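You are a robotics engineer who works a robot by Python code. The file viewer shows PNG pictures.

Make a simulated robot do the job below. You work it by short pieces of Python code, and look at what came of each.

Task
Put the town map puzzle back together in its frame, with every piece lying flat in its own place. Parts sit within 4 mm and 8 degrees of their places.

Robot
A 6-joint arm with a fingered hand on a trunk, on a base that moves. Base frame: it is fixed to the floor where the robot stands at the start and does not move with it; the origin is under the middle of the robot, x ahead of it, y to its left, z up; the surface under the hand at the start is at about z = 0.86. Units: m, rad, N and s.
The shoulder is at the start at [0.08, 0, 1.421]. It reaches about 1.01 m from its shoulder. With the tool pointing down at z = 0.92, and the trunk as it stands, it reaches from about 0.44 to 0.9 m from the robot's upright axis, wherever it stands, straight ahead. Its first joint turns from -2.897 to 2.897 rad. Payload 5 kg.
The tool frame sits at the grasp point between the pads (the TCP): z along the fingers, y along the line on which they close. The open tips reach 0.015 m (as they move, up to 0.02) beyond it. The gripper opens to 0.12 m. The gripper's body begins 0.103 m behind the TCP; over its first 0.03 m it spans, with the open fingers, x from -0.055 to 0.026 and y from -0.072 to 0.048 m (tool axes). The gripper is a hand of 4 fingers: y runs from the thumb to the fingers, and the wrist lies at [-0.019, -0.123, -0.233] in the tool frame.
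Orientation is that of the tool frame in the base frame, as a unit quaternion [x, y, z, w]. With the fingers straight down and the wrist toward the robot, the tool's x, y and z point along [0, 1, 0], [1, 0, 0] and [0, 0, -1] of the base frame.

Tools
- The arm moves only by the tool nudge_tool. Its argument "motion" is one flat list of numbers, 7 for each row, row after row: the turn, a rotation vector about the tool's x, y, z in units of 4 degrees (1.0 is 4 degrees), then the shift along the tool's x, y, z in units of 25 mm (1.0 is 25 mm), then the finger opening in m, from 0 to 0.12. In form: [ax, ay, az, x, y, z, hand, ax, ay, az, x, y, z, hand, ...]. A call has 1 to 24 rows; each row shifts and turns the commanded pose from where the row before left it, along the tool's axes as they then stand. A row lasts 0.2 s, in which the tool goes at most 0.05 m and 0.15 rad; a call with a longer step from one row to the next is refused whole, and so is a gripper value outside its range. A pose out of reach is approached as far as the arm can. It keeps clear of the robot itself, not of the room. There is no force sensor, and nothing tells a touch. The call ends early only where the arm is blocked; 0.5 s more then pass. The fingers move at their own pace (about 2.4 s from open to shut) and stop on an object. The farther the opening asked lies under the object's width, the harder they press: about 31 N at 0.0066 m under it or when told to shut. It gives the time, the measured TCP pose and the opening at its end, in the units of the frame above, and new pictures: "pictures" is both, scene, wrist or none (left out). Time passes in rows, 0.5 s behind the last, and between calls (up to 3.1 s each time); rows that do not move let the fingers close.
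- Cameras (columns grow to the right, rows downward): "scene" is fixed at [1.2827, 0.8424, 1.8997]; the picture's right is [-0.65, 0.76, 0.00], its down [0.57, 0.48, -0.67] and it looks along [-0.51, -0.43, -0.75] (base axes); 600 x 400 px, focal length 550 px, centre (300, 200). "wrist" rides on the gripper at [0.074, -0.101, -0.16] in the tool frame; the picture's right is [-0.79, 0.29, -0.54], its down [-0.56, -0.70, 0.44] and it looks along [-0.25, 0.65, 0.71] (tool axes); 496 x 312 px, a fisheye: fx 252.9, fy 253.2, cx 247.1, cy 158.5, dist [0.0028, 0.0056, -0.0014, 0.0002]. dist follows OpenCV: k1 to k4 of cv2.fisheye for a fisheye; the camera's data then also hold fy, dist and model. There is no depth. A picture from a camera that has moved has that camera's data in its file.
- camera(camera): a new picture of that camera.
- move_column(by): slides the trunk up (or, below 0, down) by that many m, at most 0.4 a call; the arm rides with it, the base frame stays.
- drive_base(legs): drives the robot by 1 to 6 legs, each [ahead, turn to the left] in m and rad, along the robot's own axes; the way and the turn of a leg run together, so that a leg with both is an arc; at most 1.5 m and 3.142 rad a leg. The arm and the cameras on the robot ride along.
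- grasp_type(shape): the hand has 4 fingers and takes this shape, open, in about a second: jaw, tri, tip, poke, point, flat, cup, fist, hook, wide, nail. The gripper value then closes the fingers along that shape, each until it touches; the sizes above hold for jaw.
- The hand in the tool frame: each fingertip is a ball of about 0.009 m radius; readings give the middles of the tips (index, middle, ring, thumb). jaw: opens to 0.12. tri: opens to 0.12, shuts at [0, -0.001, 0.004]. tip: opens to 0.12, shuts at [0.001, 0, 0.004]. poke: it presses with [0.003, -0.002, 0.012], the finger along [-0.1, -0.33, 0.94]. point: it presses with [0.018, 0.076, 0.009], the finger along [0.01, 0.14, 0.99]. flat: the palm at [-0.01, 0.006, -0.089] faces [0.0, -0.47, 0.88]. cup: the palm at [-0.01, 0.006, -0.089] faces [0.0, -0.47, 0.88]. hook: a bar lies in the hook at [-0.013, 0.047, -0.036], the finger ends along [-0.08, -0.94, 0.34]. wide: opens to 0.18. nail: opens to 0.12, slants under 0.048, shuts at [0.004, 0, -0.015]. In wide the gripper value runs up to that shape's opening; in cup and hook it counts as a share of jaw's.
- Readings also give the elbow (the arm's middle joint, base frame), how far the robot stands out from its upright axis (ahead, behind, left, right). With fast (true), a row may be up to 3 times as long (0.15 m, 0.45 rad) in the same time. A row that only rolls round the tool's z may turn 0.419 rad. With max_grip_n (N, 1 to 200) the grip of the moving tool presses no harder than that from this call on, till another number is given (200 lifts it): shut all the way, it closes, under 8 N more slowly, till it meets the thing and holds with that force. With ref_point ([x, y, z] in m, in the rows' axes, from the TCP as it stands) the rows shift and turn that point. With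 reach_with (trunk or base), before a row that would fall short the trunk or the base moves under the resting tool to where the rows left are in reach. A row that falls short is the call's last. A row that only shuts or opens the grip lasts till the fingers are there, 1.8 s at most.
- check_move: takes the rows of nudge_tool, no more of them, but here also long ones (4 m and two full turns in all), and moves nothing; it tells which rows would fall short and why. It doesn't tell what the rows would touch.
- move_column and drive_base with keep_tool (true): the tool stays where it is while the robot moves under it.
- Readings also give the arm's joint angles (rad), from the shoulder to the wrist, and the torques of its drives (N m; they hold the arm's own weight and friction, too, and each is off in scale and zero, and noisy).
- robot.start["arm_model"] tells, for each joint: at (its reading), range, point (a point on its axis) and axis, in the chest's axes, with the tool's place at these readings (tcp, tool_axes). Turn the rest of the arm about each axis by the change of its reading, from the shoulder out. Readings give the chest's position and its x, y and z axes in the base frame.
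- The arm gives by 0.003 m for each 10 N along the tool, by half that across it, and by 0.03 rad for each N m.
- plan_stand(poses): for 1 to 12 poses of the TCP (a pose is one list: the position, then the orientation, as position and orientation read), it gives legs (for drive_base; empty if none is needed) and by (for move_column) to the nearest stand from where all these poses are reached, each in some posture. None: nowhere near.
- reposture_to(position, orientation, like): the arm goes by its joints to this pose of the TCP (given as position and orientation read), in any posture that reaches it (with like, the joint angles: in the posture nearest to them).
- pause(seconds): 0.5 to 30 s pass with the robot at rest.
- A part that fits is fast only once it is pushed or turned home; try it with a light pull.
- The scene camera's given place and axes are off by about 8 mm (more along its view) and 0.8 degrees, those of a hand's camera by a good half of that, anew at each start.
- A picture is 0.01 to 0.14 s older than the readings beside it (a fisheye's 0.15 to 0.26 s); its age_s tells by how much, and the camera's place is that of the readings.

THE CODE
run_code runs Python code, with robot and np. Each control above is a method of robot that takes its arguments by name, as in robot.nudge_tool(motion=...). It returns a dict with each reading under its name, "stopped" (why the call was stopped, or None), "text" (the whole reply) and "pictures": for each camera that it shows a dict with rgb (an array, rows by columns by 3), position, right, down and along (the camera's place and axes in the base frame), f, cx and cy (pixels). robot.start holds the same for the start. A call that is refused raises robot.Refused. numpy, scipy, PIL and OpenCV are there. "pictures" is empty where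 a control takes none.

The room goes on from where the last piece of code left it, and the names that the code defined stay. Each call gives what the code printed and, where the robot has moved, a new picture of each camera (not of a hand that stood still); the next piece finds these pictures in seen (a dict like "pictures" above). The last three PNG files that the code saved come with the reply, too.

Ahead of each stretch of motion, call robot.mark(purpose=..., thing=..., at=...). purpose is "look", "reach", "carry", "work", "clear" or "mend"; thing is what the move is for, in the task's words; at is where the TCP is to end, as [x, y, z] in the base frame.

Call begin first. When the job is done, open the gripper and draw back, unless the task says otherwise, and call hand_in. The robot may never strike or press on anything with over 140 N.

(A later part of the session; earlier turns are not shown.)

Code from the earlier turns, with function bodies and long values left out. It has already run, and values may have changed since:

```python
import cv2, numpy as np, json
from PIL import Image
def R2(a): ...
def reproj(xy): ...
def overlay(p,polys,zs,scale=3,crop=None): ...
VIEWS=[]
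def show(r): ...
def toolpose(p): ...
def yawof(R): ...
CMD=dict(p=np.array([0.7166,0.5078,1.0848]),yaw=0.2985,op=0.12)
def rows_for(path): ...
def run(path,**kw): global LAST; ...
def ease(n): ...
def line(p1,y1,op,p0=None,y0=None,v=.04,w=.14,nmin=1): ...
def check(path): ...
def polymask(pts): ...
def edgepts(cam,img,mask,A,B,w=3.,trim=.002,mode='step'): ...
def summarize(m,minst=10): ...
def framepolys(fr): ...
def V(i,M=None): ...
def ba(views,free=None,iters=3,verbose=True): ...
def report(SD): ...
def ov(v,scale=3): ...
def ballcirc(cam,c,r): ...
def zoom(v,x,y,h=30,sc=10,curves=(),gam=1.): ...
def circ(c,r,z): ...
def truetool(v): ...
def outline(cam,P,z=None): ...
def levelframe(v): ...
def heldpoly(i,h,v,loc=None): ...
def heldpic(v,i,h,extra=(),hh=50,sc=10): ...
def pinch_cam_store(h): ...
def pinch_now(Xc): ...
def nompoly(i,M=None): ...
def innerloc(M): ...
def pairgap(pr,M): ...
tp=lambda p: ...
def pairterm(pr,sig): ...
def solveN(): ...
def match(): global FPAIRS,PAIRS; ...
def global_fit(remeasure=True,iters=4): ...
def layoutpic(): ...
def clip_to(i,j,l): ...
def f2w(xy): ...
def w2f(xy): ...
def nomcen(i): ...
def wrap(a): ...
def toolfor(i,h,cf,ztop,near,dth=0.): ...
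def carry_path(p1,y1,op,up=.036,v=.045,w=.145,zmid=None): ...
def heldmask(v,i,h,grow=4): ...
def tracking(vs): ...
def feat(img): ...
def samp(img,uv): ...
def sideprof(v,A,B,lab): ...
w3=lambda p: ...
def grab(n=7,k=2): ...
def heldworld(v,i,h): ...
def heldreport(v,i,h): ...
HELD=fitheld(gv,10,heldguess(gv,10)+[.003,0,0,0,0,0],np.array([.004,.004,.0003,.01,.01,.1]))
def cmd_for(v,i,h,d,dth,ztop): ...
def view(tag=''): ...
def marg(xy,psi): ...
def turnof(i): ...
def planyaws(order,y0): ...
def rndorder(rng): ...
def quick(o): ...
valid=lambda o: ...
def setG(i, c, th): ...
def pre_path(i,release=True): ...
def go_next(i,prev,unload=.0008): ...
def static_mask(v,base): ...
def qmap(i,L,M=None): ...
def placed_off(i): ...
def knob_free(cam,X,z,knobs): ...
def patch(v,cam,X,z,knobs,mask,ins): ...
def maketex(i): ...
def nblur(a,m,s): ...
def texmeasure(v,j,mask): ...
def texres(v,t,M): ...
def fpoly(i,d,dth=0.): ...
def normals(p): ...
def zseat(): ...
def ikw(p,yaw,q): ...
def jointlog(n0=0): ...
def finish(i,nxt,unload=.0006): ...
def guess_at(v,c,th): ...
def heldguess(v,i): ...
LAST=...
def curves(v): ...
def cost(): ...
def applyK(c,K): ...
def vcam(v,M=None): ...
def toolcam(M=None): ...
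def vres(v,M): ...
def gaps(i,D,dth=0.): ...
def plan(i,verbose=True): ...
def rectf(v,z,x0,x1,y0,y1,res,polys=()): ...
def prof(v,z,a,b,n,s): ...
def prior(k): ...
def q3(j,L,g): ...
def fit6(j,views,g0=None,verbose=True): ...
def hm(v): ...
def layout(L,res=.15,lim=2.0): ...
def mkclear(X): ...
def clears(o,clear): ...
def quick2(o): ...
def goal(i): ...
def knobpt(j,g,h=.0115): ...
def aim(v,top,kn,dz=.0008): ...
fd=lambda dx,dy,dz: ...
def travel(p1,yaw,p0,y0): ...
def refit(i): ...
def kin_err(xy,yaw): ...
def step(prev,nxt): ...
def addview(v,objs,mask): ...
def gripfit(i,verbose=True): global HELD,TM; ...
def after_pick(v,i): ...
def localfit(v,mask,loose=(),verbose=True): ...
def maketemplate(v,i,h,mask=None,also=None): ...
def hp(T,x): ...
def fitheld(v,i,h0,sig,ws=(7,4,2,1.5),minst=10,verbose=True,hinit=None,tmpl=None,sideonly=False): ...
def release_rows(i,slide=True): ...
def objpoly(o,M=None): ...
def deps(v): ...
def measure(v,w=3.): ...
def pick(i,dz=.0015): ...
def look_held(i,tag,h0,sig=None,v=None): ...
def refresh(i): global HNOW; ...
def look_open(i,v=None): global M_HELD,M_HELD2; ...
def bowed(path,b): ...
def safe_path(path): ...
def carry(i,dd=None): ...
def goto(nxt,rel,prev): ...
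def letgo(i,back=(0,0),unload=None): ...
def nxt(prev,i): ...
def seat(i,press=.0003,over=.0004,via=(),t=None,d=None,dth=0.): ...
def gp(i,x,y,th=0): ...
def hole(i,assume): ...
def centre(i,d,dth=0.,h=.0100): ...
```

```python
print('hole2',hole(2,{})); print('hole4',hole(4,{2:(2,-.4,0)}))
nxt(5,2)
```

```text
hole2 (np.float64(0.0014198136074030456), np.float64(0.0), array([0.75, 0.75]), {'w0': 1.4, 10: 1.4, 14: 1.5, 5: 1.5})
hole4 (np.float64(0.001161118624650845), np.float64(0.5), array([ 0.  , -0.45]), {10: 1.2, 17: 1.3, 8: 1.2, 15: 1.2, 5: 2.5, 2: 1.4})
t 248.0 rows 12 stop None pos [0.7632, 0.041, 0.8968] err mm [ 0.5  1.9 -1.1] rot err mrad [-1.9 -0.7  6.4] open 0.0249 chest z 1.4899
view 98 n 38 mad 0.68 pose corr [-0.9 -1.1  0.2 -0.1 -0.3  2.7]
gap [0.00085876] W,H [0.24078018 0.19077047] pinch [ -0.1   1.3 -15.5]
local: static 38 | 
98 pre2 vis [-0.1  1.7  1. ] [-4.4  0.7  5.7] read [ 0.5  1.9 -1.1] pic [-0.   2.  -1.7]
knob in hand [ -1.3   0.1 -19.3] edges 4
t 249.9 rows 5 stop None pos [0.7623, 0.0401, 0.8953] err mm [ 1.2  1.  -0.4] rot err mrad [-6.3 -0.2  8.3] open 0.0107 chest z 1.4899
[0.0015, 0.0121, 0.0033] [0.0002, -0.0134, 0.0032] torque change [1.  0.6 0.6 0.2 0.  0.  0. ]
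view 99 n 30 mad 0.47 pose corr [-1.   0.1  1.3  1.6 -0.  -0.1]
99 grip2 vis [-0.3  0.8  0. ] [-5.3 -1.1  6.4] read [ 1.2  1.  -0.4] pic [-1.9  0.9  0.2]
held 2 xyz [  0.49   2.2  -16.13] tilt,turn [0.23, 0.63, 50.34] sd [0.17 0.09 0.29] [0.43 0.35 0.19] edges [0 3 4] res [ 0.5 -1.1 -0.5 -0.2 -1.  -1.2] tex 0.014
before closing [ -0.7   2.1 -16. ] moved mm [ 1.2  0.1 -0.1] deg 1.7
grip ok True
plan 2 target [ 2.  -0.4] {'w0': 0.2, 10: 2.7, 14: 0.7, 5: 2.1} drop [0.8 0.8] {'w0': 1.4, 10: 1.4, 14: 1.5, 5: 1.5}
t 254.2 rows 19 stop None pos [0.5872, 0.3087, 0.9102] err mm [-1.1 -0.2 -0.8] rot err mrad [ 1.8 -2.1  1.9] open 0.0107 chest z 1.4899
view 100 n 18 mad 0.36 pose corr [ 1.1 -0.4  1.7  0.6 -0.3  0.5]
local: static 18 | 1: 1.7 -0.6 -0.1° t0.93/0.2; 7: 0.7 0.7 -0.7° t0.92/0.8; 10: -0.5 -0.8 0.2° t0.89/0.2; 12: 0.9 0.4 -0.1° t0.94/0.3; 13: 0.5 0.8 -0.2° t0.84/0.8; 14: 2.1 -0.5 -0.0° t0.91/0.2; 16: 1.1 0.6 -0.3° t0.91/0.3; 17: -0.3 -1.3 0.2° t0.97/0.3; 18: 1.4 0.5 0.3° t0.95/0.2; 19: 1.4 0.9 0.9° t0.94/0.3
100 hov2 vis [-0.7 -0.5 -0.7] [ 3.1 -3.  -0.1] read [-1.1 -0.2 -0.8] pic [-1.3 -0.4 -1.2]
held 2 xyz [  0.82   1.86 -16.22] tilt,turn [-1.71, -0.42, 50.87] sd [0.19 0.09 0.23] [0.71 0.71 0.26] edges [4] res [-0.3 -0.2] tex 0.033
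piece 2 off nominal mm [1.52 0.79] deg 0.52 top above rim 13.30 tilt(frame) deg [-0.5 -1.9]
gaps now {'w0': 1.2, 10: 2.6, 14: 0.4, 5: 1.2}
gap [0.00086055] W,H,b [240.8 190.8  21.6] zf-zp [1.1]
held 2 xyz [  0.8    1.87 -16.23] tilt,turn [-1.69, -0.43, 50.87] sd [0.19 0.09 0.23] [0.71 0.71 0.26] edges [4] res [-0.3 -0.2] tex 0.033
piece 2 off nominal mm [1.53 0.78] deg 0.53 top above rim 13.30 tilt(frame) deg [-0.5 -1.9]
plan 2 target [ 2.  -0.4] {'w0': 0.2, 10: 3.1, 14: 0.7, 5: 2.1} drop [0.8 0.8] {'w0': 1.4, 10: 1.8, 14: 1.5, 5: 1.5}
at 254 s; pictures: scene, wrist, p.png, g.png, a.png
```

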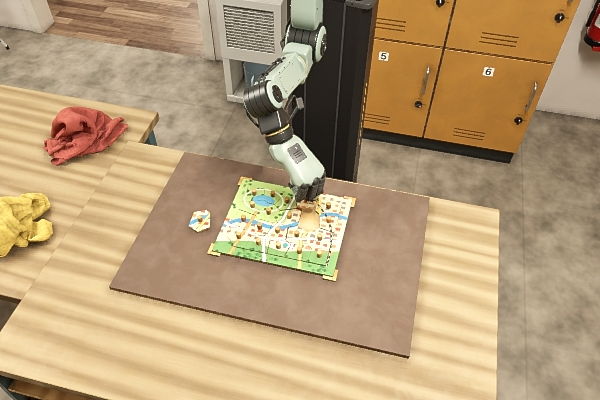

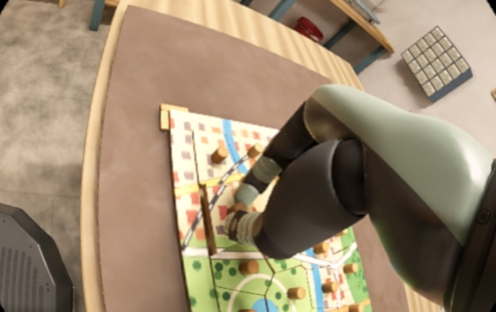

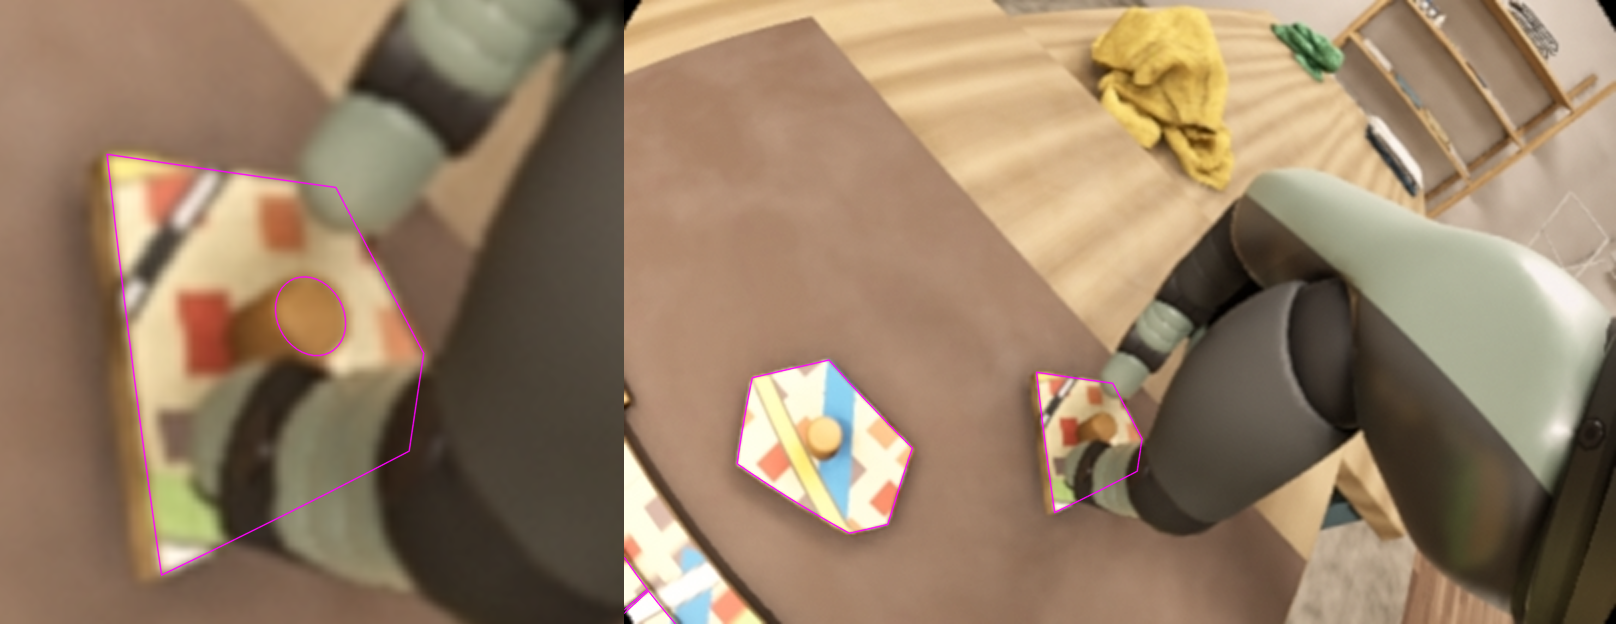

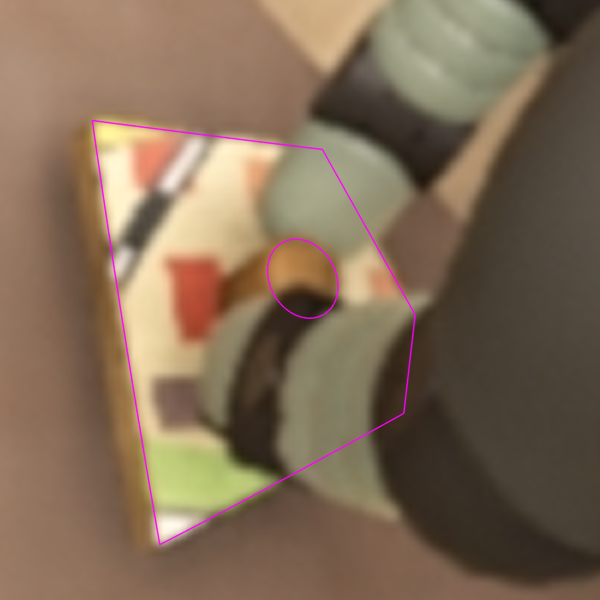

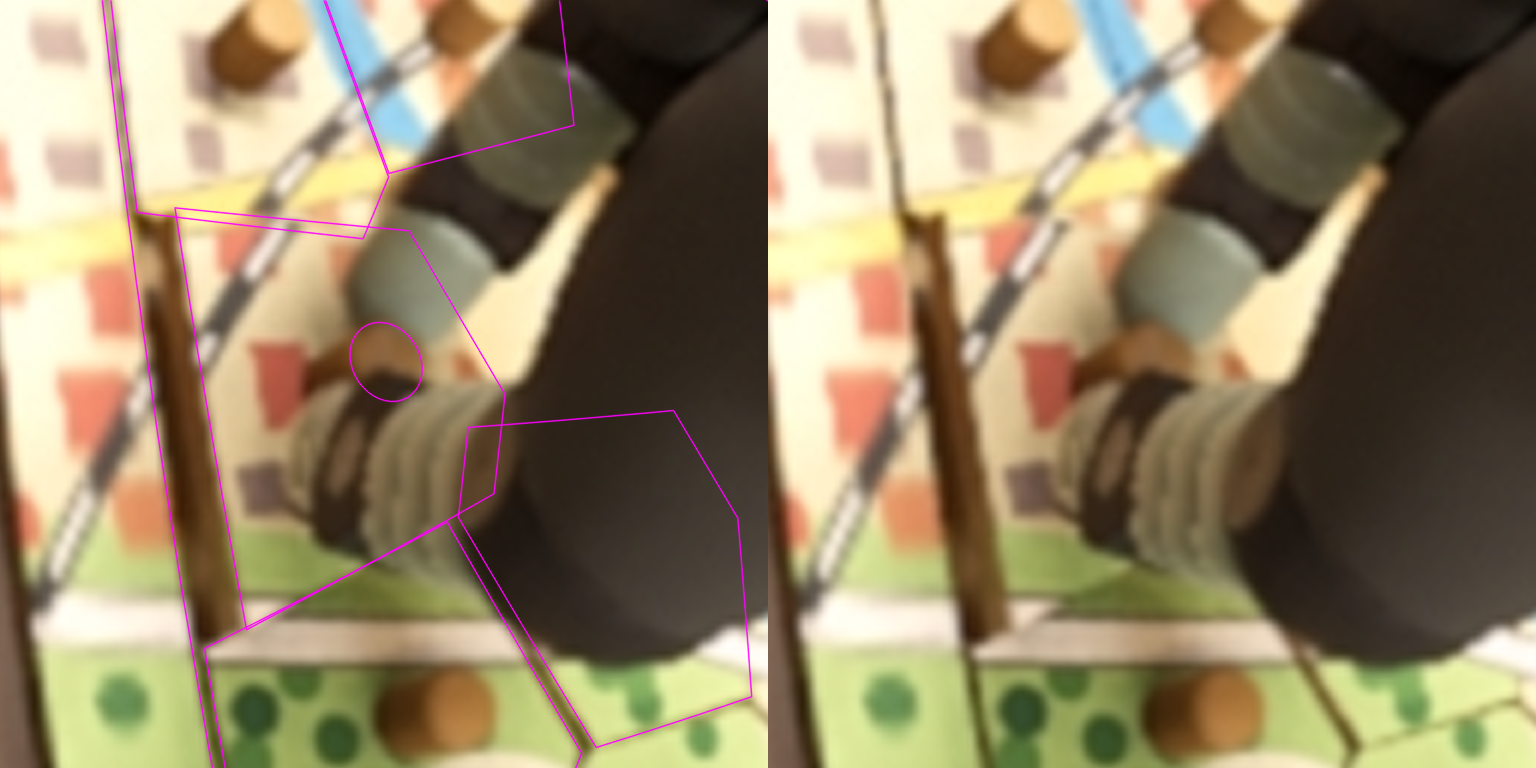

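```python
v=centre(2,(.0004,.0007),h=.0098)
```

```text
t 254.7 rows 2 stop None pos [0.587, 0.3103, 0.91] err mm [-0.7  0.5 -0.5] rot err mrad [ 1.8 -2.1  3.1] open 0.0107 chest z 1.4899
view 101 n 18 mad 0.54 pose corr [ 0.6 -1.   4.5  0.2 -1.   0.1]
local: static 18 | 1: 1.6 -0.7 -0.2° t0.93/0.2; 7: 0.7 0.6 -0.7° t0.91/0.8; 10: -0.5 -0.8 0.1° t0.89/0.2; 12: 1.0 0.4 -0.2° t0.94/0.3; 13: 0.6 1.1 -0.1° t0.84/0.8; 14: 2.1 -0.5 0.0° t0.91/0.2; 16: 1.2 0.4 -0.2° t0.91/0.3; 17: -0.2 -1.4 -0.1° t0.97/0.3; 18: 1.4 0.4 0.3° t0.95/0.2; 19: 1.5 0.8 1.0° t0.95/0.3
101 hov2 vis [-0.1 -1.3 -0.3] [ 3.3 -4.   4.8] read [-0.7  0.5 -0.5] pic [-0.3 -0.4 -0.3]
held 2 xyz [  0.97   1.81 -16.25] tilt,turn [-2.35, -1.15, 51.02] sd [0.19 0.09 0.23] [0.72 0.72 0.26] edges [4] res [-0.4 -0.4] tex 0.033
piece 2 off nominal mm [1.29 1.03] deg 0.44 top above rim 13.17 tilt(frame) deg [-0.3 -2.9]
gaps now {'w0': 1.5, 10: 2.4, 14: 0.5, 5: 1.1}
gap [0.00086066] W,H,b [240.8 190.8  21.6] zf-zp [1.1]
held 2 xyz [  0.82   1.87 -16.21] tilt,turn [-1.79, -0.52, 50.87] sd [0.19 0.09 0.23] [0.71 0.7  0.26] edges [4] res [-0.3 -0.4] tex 0.033
piece 2 off nominal mm [1.35 0.91] deg 0.26 top above rim 13.16 tilt(frame) deg [-0.5 -2.1]
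plan 2 target [ 2.  -0.4] {'w0': 0.2, 10: 3.2, 14: 0.6, 5: 2.1} drop [0.6 0.8] {'w0': 1.4, 10: 1.8, 14: 1.5, 5: 1.5}
at 255 s; pictures: scene, wrist, a.png
```

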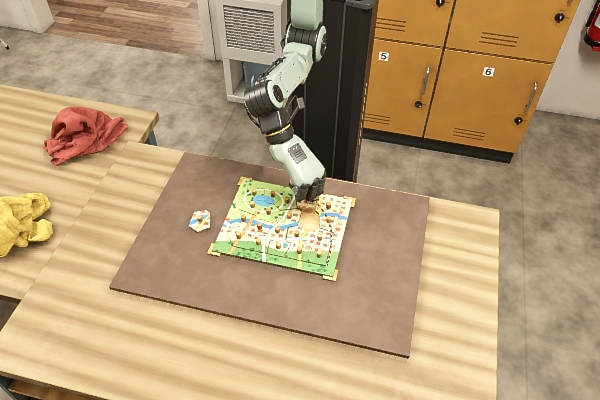

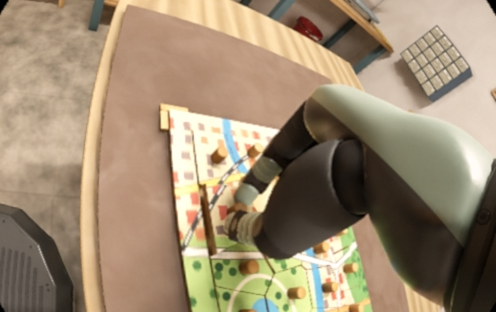

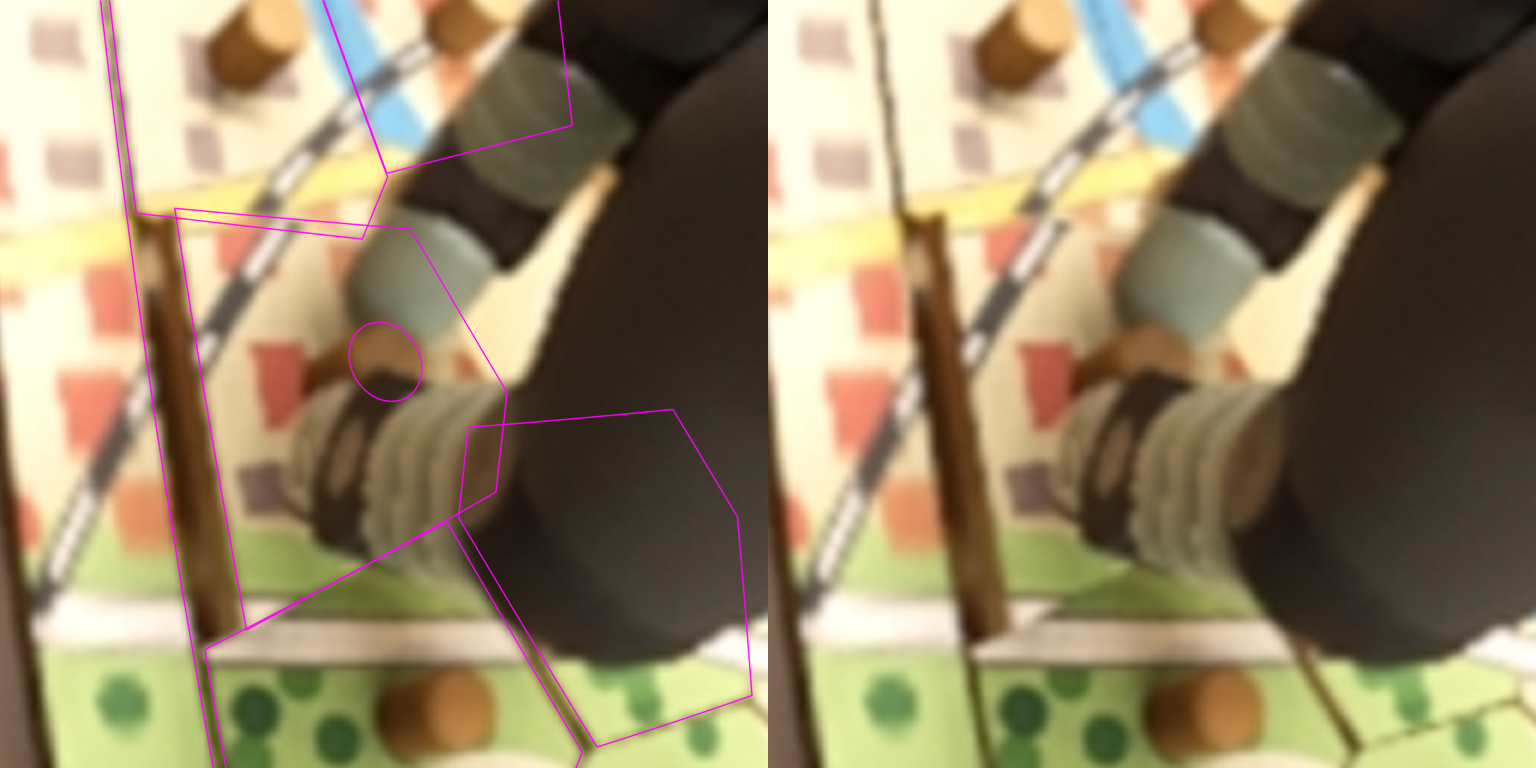

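```python
v=seat(2,d=(.0008,.0007),via=[(.0015,-.0002)],t=(.0027,-.0006),over=.0008); refit(2)
```

```text
plan 2 target [ 2.  -0.4] {'w0': 0.2, 10: 3.2, 14: 0.6, 5: 2.1} drop [0.6 0.8] {'w0': 1.4, 10: 1.8, 14: 1.5, 5: 1.5}
t 256.6 rows 8 stop None pos [0.5866, 0.3087, 0.9005] err mm [-0.4  1.5  0.5] rot err mrad [ 3.8 -2.3  7.7] open 0.0107 chest z 1.4899
torque change [-0.6  0.2 -0.3 -1.   0.1 -0.4  0.1]
view 102 n 18 mad 0.26 pose corr [ 1.4  0.9  0.2 -0.4 -0.8  0.3]
local: static 18 | 1: 1.7 -0.7 -0.3° t0.93/0.2; 7: 0.7 0.6 -0.7° t0.91/0.8; 10: -0.4 -0.8 0.0° t0.89/0.2; 12: 1.0 0.3 -0.2° t0.94/0.3; 13: 0.8 1.2 -0.1° t0.83/0.7; 14: 2.1 -0.5 0.1° t0.92/0.2; 16: 1.3 0.4 -0.1° t0.91/0.3; 17: -0.2 -1.4 -0.3° t0.96/0.3; 18: 1.4 0.4 0.4° t0.95/0.2; 19: 1.6 0.8 1.1° t0.95/0.4
102 seat2 vis [-0.6  0.6  0.9] [ 3.3 -3.5  3.5] read [-0.4  1.5  0.5] pic [-0.2  1.6  0.3]
held 2 xyz [  0.69   1.58 -16.2 ] tilt,turn [-1.4, 0.46, 51.11] sd [0.18 0.09 0.23] [0.7  0.68 0.25] edges [4] res [-0.7  0.2] tex 0.036
piece 2 off nominal mm [ 1.87 -0.32] deg 0.19 top above rim 3.96 tilt(frame) deg [-1.1 -1.2]
gaps now {'w0': 0.3, 10: 2.9, 14: 0.6, 5: 2.1}
gap [0.00086052] W,H,b [240.8 190.8  21.6] zf-zp [1.1]
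held 2 xyz [  0.56   1.64 -16.14] tilt,turn [-0.89, 0.87, 51.03] sd [0.19 0.09 0.23] [0.69 0.67 0.25] edges [4] res [-0.6  0.2] tex 0.036
piece 2 off nominal mm [ 1.92 -0.43] deg 0.10 top above rim 3.98 tilt(frame) deg [-1.1 -0.5]
at 257 s; pictures: scene, wrist, a.png
```

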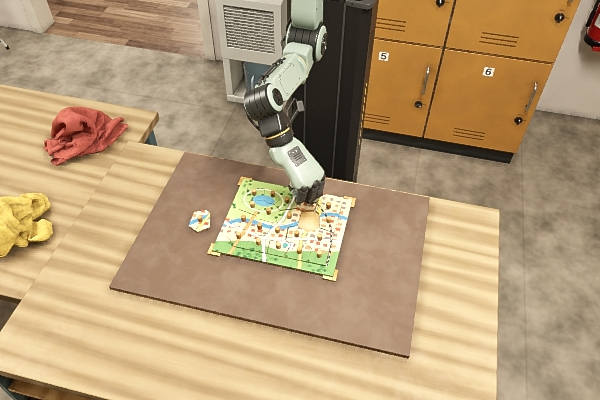

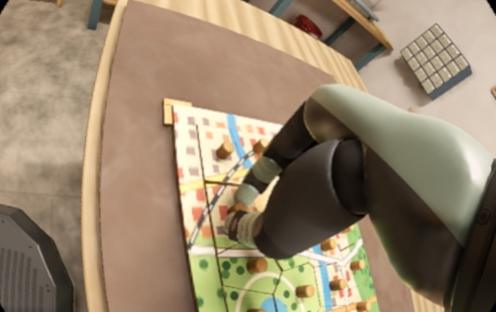

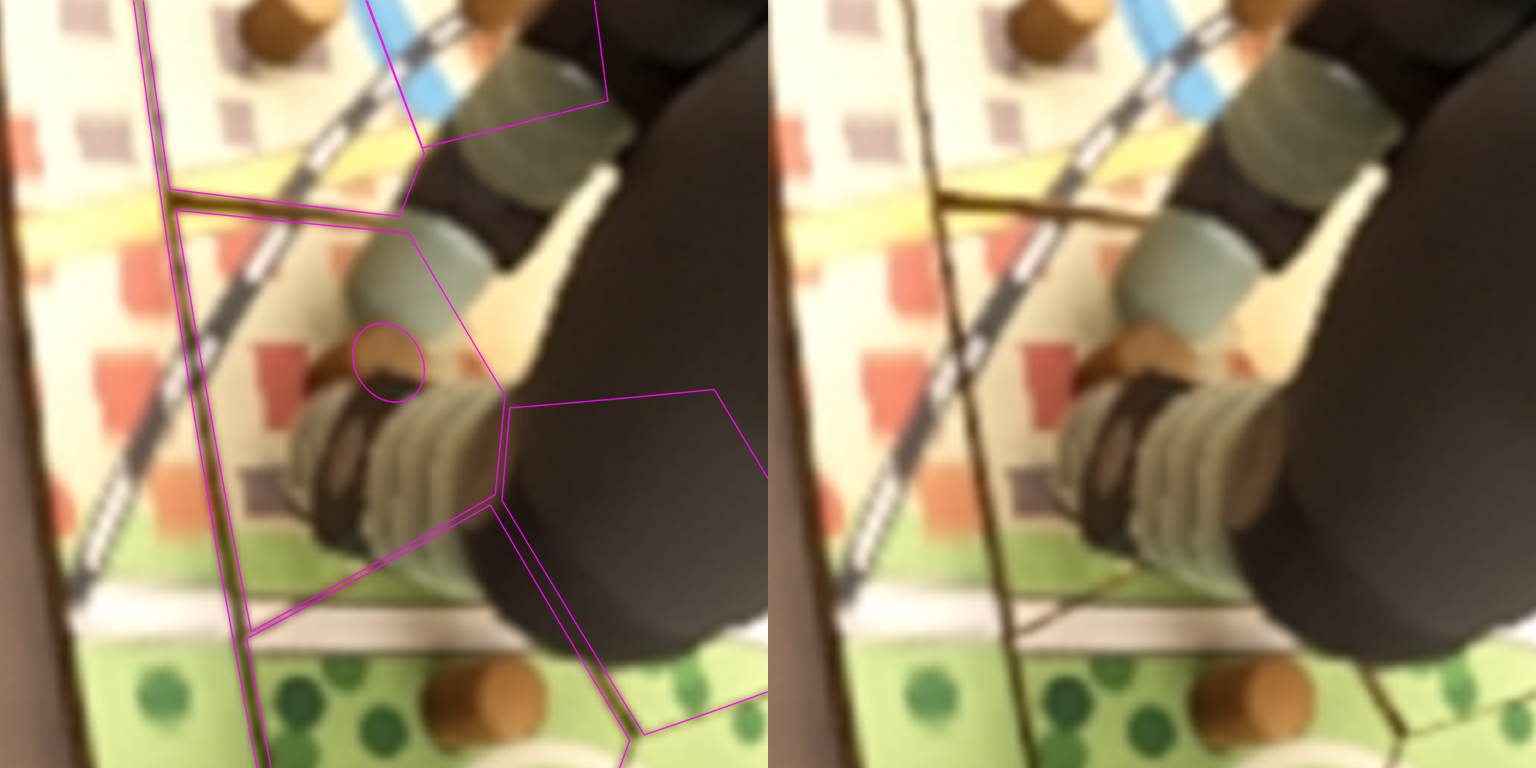

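```python
v=letgo(2,back=(0,0),unload=-.0004)
```

```text
t 258.9 rows 5 stop None pos [0.5864, 0.3087, 0.9005] err mm [-0.6  1.5  0.9] rot err mrad [ 1.8 -2.2  7.7] open 0.0249 chest z 1.4899
view 103 n 18 mad 0.44 pose corr [ 0.8  0.5 -0.1 -0.3 -1.1 -0.4]
local: static 18 | 1: 1.7 -0.7 -0.3° t0.93/0.2; 2: 1.9 -0.7 0.1° t0.97/0.2; 7: 0.6 0.6 -0.8° t0.91/0.9; 10: -0.5 -0.8 -0.0° t0.88/0.2; 12: 0.9 0.3 -0.1° t0.94/0.3; 13: 0.7 1.2 -0.1° t0.84/1.2; 14: 2.1 -0.5 0.0° t0.94/0.2; 16: 1.3 0.4 -0.1° t0.91/0.3; 17: -0.1 -1.5 -0.4° t0.97/0.3; 18: 1.4 0.5 0.3° t0.95/0.2; 19: 1.5 0.8 1.1° t0.94/0.4
piece  2 views 1 xy   1.6  -0.1 turn -0.6 dz -1.1 (1.7) slope  2.0 -1.1 (1.4 1.0) corners dz [ 0.4 -0.9 -1.5 -2.3 -1.7]
at 259 s; pictures: scene, wrist, a.png
```

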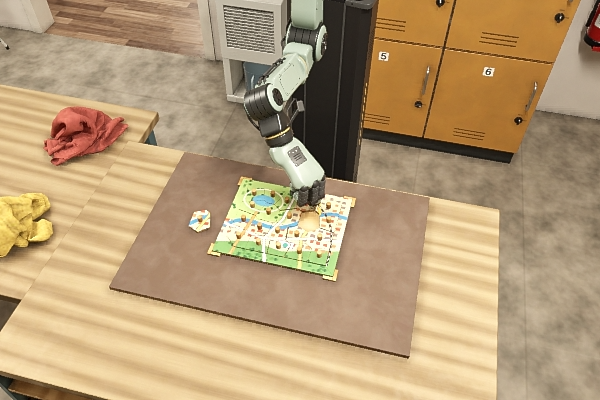

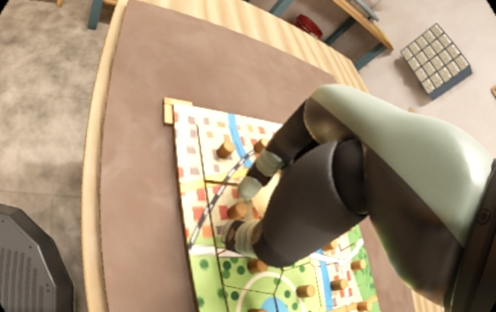

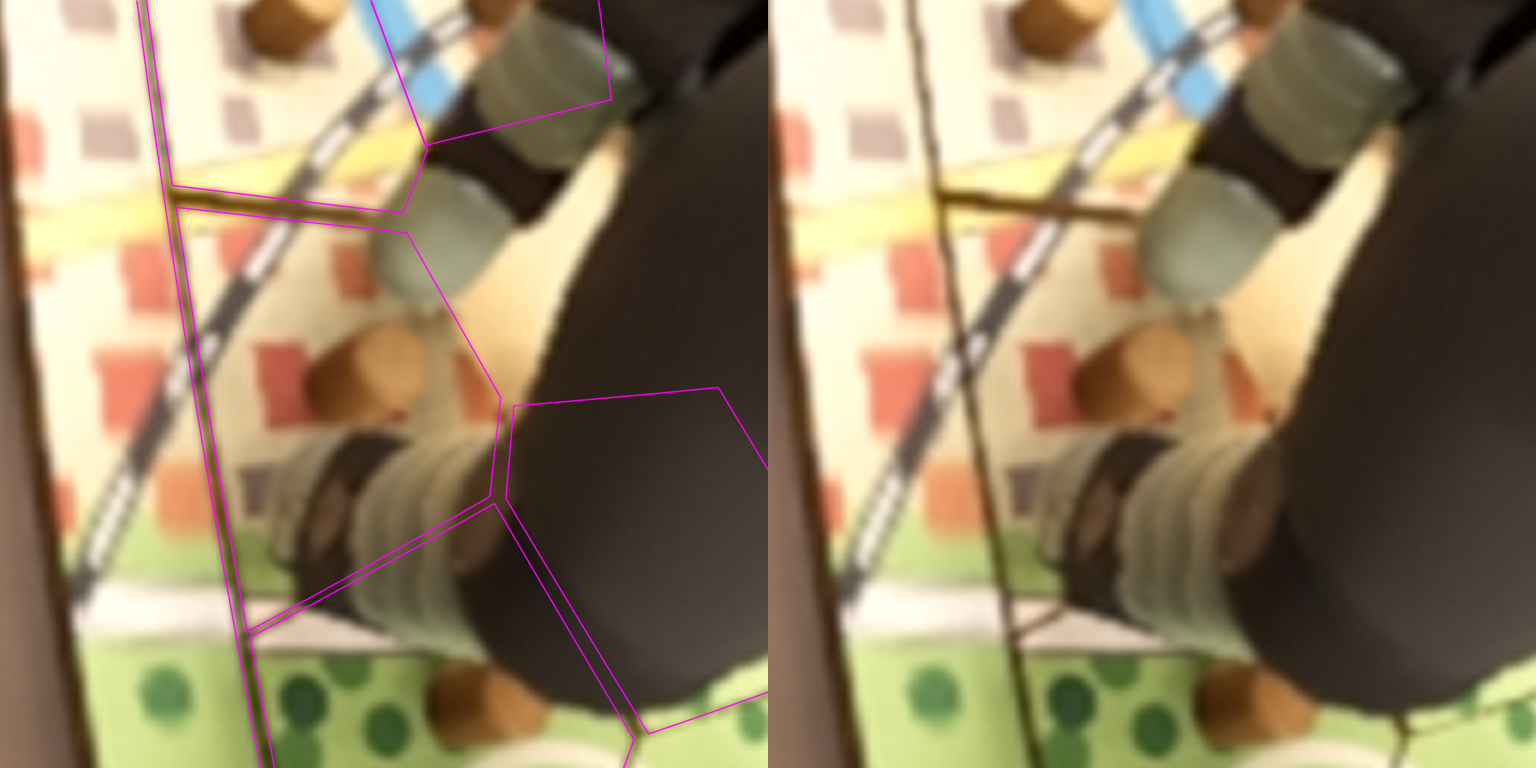

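```python
print('hole4',hole(4,{}))
nxt(2,4); print('hole4',hole(4,{}))
```

```text
hole4 (np.float64(0.001205829066156737), np.float64(0.0), array([ 0.45, -0.9 ]), {10: 1.3, 17: 1.2, 8: 1.7, 15: 1.3, 5: 1.9, 2: 1.2})
t 261.5 rows 11 stop None pos [0.7872, 0.1455, 0.9] err mm [-1.6  0.9  1.3] rot err mrad [ 4.2  3.7 -1.9] open 0.0249 chest z 1.4899
view 104 n 44 mad 0.57 pose corr [ 1.5  2.5 -0.5 -0.6 -0.1  0.5]
gap [0.00086184] W,H [0.24077952 0.19076339] pinch [ -0.2   1.3 -15.5]
local: static 44 | 0: 0.7 0.1 -1.1° t0.91/0.3; 1: 1.9 -0.5 -0.1° t0.90/0.2; 2: 1.9 -0.7 0.0° t0.91/0.4; 5: 2.2 1.3 1.0° t0.93/0.3; 7: 0.6 0.5 -0.6° t0.94/0.3; 8: -0.1 -0.1 0.4° e; 9: 0.7 0.4 0.6° t0.93/0.2; 10: -0.5 -0.9 -0.1° e; 11: 0.7 0.2 0.2° t0.97/0.2; 12: 1.0 0.5 -0.1° t0.94/0.3; 14: 2.2 -0.5 0.1° t0.90/0.3; 16: 1.3 0.5 -0.0° t0.93/0.3; 18: 1.5 0.4 0.2° t0.95/0.2; 19: 1.5 0.9 1.2° t0.88/0.4
104 pre4 vis [-1.8  0.8  1.2] [ 4.8  4.1 -4. ] read [-1.6  0.9  1.3] pic [-1.2  0.9  0.7]
knob in hand [  0.   -0.4 -20.2] edges 3
t 263.9 rows 5 stop None pos [0.789, 0.1456, 0.8963] err mm [-1.5  1.   0.8] rot err mrad [ 4.1  1.8 -1.9] open 0.0087 chest z 1.4899
[0.0017, 0.0112, 0.0044] [0.0003, -0.015, 0.0025] torque change [ 1.3  1.5 -0.1 -1.4  0.1 -0.  -0.1]
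view 105 n 36 mad 0.47 pose corr [ 0.8 -0.8  0.4 -0.2 -0.5 -0.6]
105 grip4 vis [-0.4  0.8  0.3] [ 4.7 -0.2 -5.2] read [-1.5  1.   0.8] pic [-0.2  1.4  0.9]
held 4 xyz [ -1.45   3.66 -15.76] tilt,turn [0.11, 0.89, -80.72] sd [0.19 0.1  0.32] [0.41 0.28 0.14] edges [0 1 2 3] res [ 0.6  0.1  1.1  0.2  1.1 -0.9  4.1  6. ] tex 0.012
before closing [ -0.5   2.8 -16.1] moved mm [-1.   0.9  0.4] deg 2.0
grip ok False
hole4 (np.float64(0.0012049910265365417), np.float64(0.0), array([ 0.45, -0.9 ]), {10: 1.3, 17: 1.2, 8: 1.7, 15: 1.3, 5: 2.2, 2: 1.2})
at 264 s; pictures: scene, wrist, p.png, g.png
```

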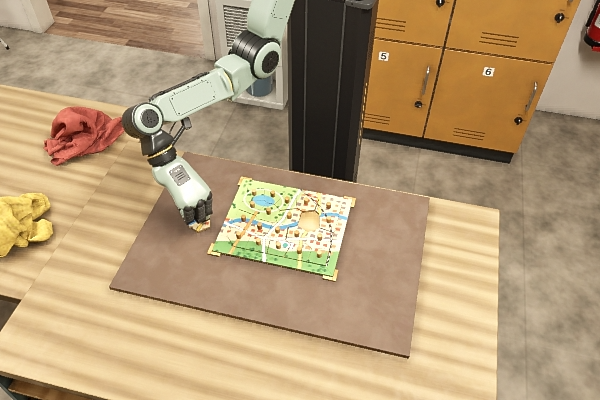

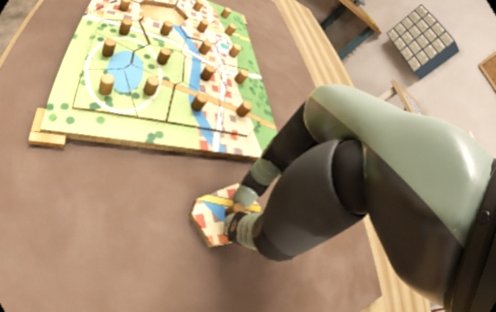

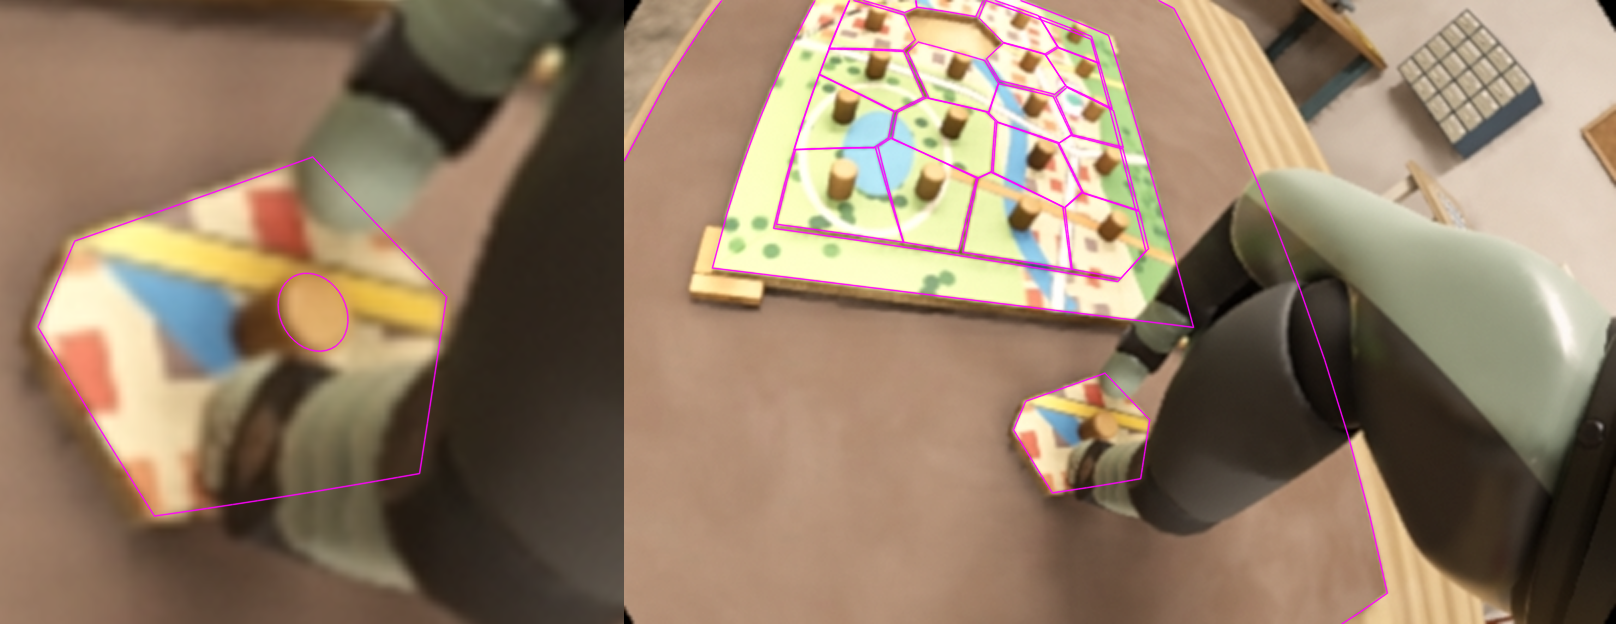

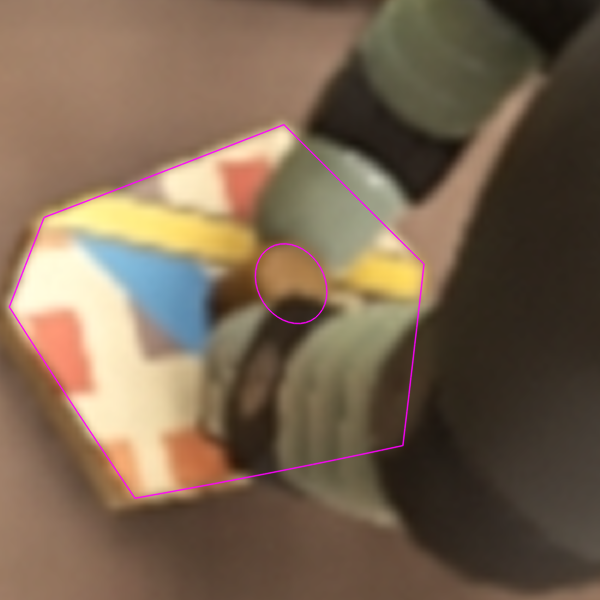

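```python
H1=HELD.copy(); u=grab(); u['read']=LAST; u['cmd']=dict(CMD)
d=np.abs(u['avg'].astype(float)-VIEWS[-1]['avg'].astype(float))
print(d.shape,d[170:260,185:280].mean(),d[:150,:150].mean())
Image.fromarray(np.hstack([zoom(VIEWS[-1],240,212,h=48,sc=8),zoom(u,240,212,h=48,sc=8)])).save('a.png')
print(LAST['fingertips'],LAST['opening'])
print([(u_['tag'],u_['read']['opening']) for u_ in VIEWS if u_.get('tag','').startswith('grip')])
```

```text
(312, 496, 3) 0.6753996101364522 0.7209851851851852
[[0.0017, 0.0112, 0.0044], [-0.0117, -0.0042, -0.0669], [-0.0336, -0.0071, -0.076], [0.0003, -0.015, 0.0025]] 0.0087
[('grip10', 0.0052), ('grip17', 0.0086), ('grip6', 0.0054), ('grip11', 0.005), ('grip8', 0.0063), ('grip3', 0.0068), ('grip7', 0.0072), ('grip12', 0.0192), ('grip9', 0.0071), ('grip0', 0.0071), ('grip1', 0.006), ('grip13', 0.007), ('grip16', 0.0078), ('grip18', 0.0057), ('grip19', 0.0049), ('grip15', 0.0091), ('grip14', 0.006), ('grip5', 0.0045), ('grip2', 0.0107), ('grip4', 0.0087)]
at 264 s; pictures: a.png
```

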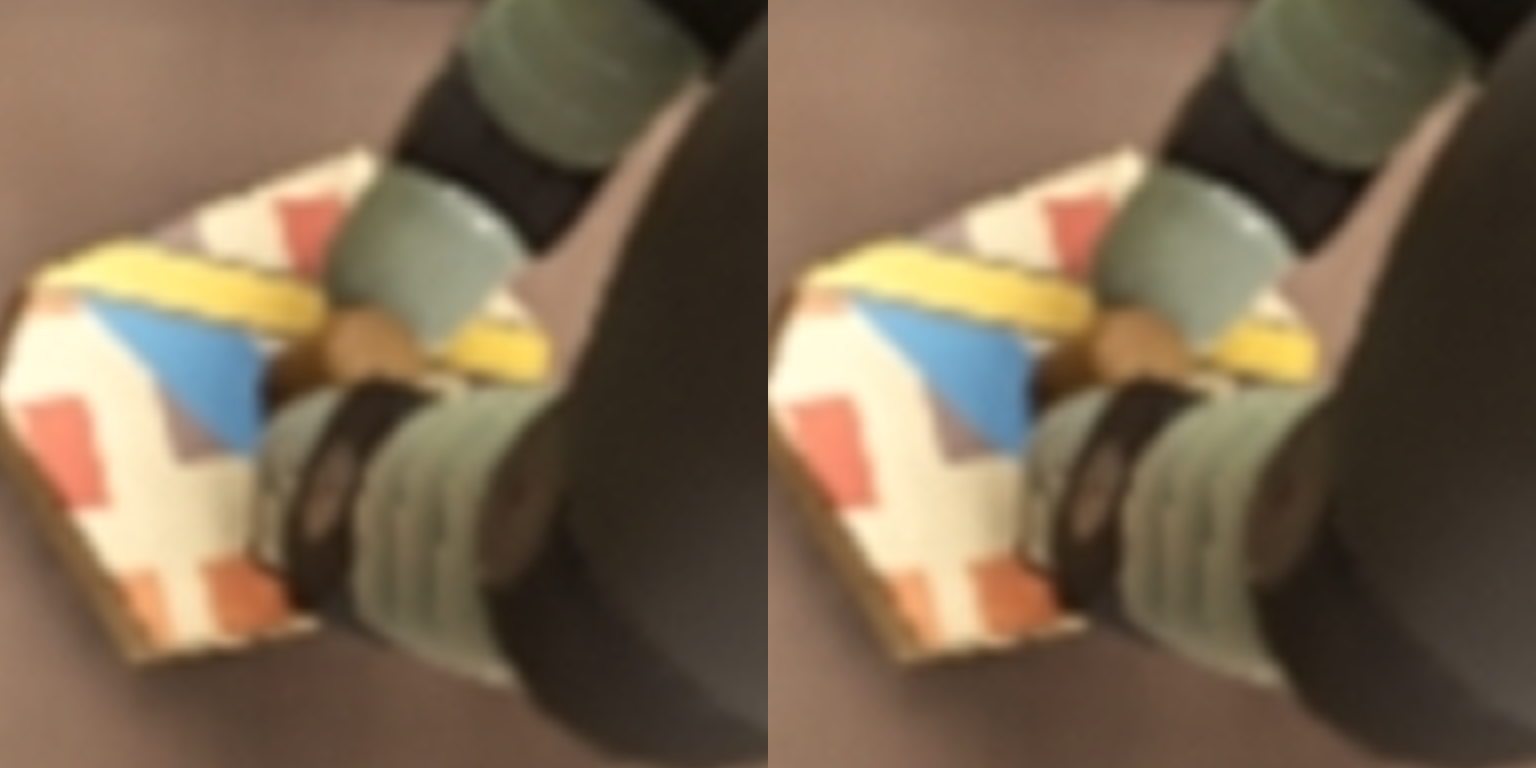

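```python
v=carry(4,dd=(.00045,-.0008)); refit(4); plan(4); print('hole4',hole(4,{}))
```

```text
plan 4 target [-0.3 -0.1] {10: 1.6, 17: 0.7, 8: 0.6, 15: 0.9, 5: 2.9, 2: 2.2} drop [ 0.5 -0.9] {10: 1.3, 17: 1.2, 8: 1.7, 15: 1.3, 5: 2.2, 2: 1.2}
t 266.5 rows 11 stop None pos [0.6282, 0.3511, 0.911] err mm [0.6 1.1 0.2] rot err mrad [0.2 2.  5.2] open 0.0086 chest z 1.4899
view 106 n 36 mad 0.74 pose corr [ 1.2 -1.  -1.1  0.5  0.5  1. ]
local: static 36 | 2: 1.8 -0.7 -0.0° t0.97/0.1; 5: 2.0 1.1 1.1° t0.96/0.2; 8: 0.1 -0.2 0.3° t0.97/0.3; 10: -0.4 -0.9 -0.1° t0.80/0.2; 12: 1.0 0.4 -0.1° t0.96/0.2; 13: 0.8 1.0 -0.3° t0.95/0.5; 14: 2.1 -0.5 0.1° t0.94/0.2; 16: 1.2 0.5 -0.0° t0.93/0.4; 17: -0.4 -1.2 -0.1° t0.94/0.2; 18: 1.5 0.3 0.3° t0.98/0.9; 19: 1.5 0.8 1.2° t0.96/0.2
106 hov4 vis [0.2 0.5 0.9] [-1.   1.3  2.5] read [0.6 1.1 0.2] pic [-0.3  0.1 -0.3]
held 4 xyz [ -1.52   3.72 -15.84] tilt,turn [-0.27, 2.91, -80.18] sd [0.15 0.1  0.23] [0.56 0.27 0.19] edges [1 2] res [ 0.1 -0.1 -0.3 -0.8] tex 0.012
piece 4 off nominal mm [0.77 0.03] deg 0.69 top above rim 15.06 tilt(frame) deg [-2.5  1.7]
gaps now {10: 2.2, 17: 1.9, 8: 0.9, 15: 0.5, 5: 1.9, 2: 1.7}
gap [0.00086098] W,H,b [240.8 190.8  21.6] zf-zp [1.1]
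held 4 xyz [ -1.49   3.71 -15.84] tilt,turn [-0.29, 2.9, -80.2] sd [0.15 0.1  0.23] [0.56 0.27 0.19] edges [1 2] res [ 0.1 -0.1 -0.2 -0.8] tex 0.012
piece 4 off nominal mm [0.71 0.05] deg 0.66 top above rim 14.99 tilt(frame) deg [-2.5  1.7]
plan 4 target [-0.3 -0.1] {10: 1.5, 17: 1.3, 8: 0.4, 15: 0.9, 5: 2.7, 2: 2.1} drop [ 0.3 -0.7] {10: 1.3, 17: 1.7, 8: 1.3, 15: 1.2, 5: 2.1, 2: 1.4}
hole4 (np.float64(0.0012294148513842102), np.float64(0.0), array([ 0.3 , -0.75]), {10: 1.3, 17: 1.7, 8: 1.3, 15: 1.2, 5: 2.1, 2: 1.4})
at 267 s; pictures: scene, wrist, a.png
```

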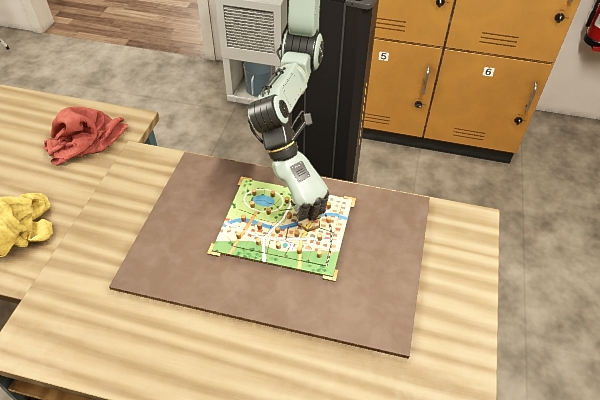

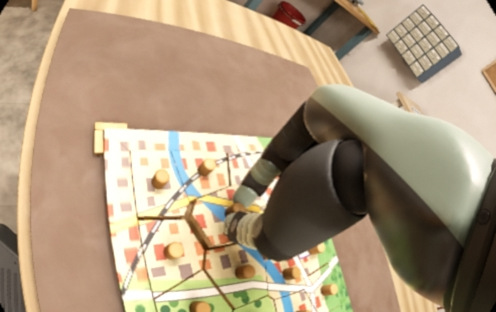

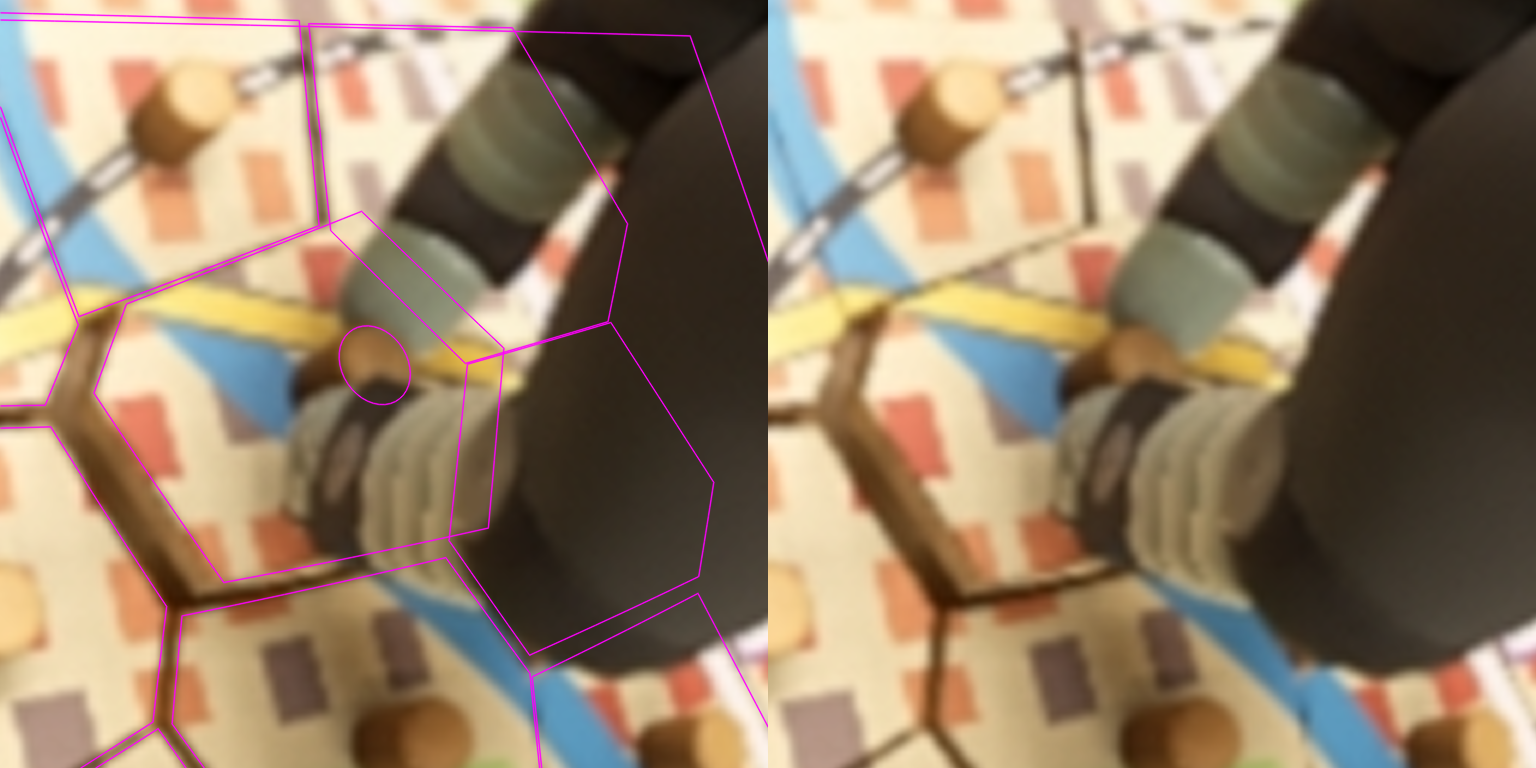

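```python
v=centre(4,(.0002,-.0007),h=.0098); print('hole4',hole(4,{}))
```

```text
t 267.0 rows 2 stop None pos [0.6253, 0.3518, 0.9079] err mm [-1.5  1.7 -0.7] rot err mrad [-1.7  2.2  8.8] open 0.0086 chest z 1.4899
view 107 n 36 mad 0.61 pose corr [ 0.7 -0.   1.1  1.4 -0.9  0.1]
local: static 36 | 2: 1.7 -0.7 -0.1° t0.97/0.1; 5: 1.9 1.0 1.2° t0.96/0.2; 8: 0.2 -0.3 -0.1° t0.97/0.3; 10: -0.4 -0.9 -0.2° t0.80/0.2; 12: 1.0 0.4 -0.1° t0.96/0.2; 13: 0.8 0.8 -0.4° t0.95/0.5; 14: 1.9 -0.6 0.1° t0.94/0.2; 16: 1.0 0.4 -0.0° t0.94/0.4; 17: -0.5 -1.1 0.3° t0.95/0.2; 18: 1.3 0.3 0.2° t0.98/0.9; 19: 1.4 0.8 1.3° t0.95/0.2
107 hov4 vis [0.8 0.5 0.4] [-0.   1.   6.1] read [-1.5  1.7 -0.7] pic [-0.6  1.4  0.3]
held 4 xyz [ -1.54   3.71 -15.83] tilt,turn [-0.2, 2.91, -80.2] sd [0.15 0.1  0.23] [0.56 0.27 0.19] edges [1 2] res [ 0.1 -0.1 -0.2 -0.8] tex 0.012
piece 4 off nominal mm [ 0.6  -0.23] deg 0.20 top above rim 12.40 tilt(frame) deg [-2.4  1.7]
gaps now {10: 1.9, 17: 2.1, 8: 0.9, 15: 0.7, 5: 1.8, 2: 1.6}
gap [0.00086207] W,H,b [240.8 190.8  21.6] zf-zp [1.1]
held 4 xyz [ -1.55   3.7  -15.83] tilt,turn [-0.18, 2.87, -80.18] sd [0.15 0.1  0.23] [0.56 0.27 0.19] edges [1 2] res [ 0.1 -0.1 -0.2 -0.8] tex 0.012
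piece 4 off nominal mm [ 0.58 -0.22] deg 0.23 top above rim 12.38 tilt(frame) deg [-2.3  1.7]
plan 4 target [-0.3 -0.1] {10: 1.5, 17: 1.1, 8: 0.2, 15: 0.9, 5: 2.5, 2: 2.1} drop [ 0.3 -0.9] {10: 1.2, 17: 1.5, 8: 1.2, 15: 1.4, 5: 2.0, 2: 1.2}
hole4 (np.float64(0.001175550117386163), np.float64(0.0), array([ 0.3, -0.9]), {10: 1.2, 17: 1.5, 8: 1.2, 15: 1.4, 5: 2.0, 2: 1.2})
at 267 s; pictures: scene, wrist, a.png
```

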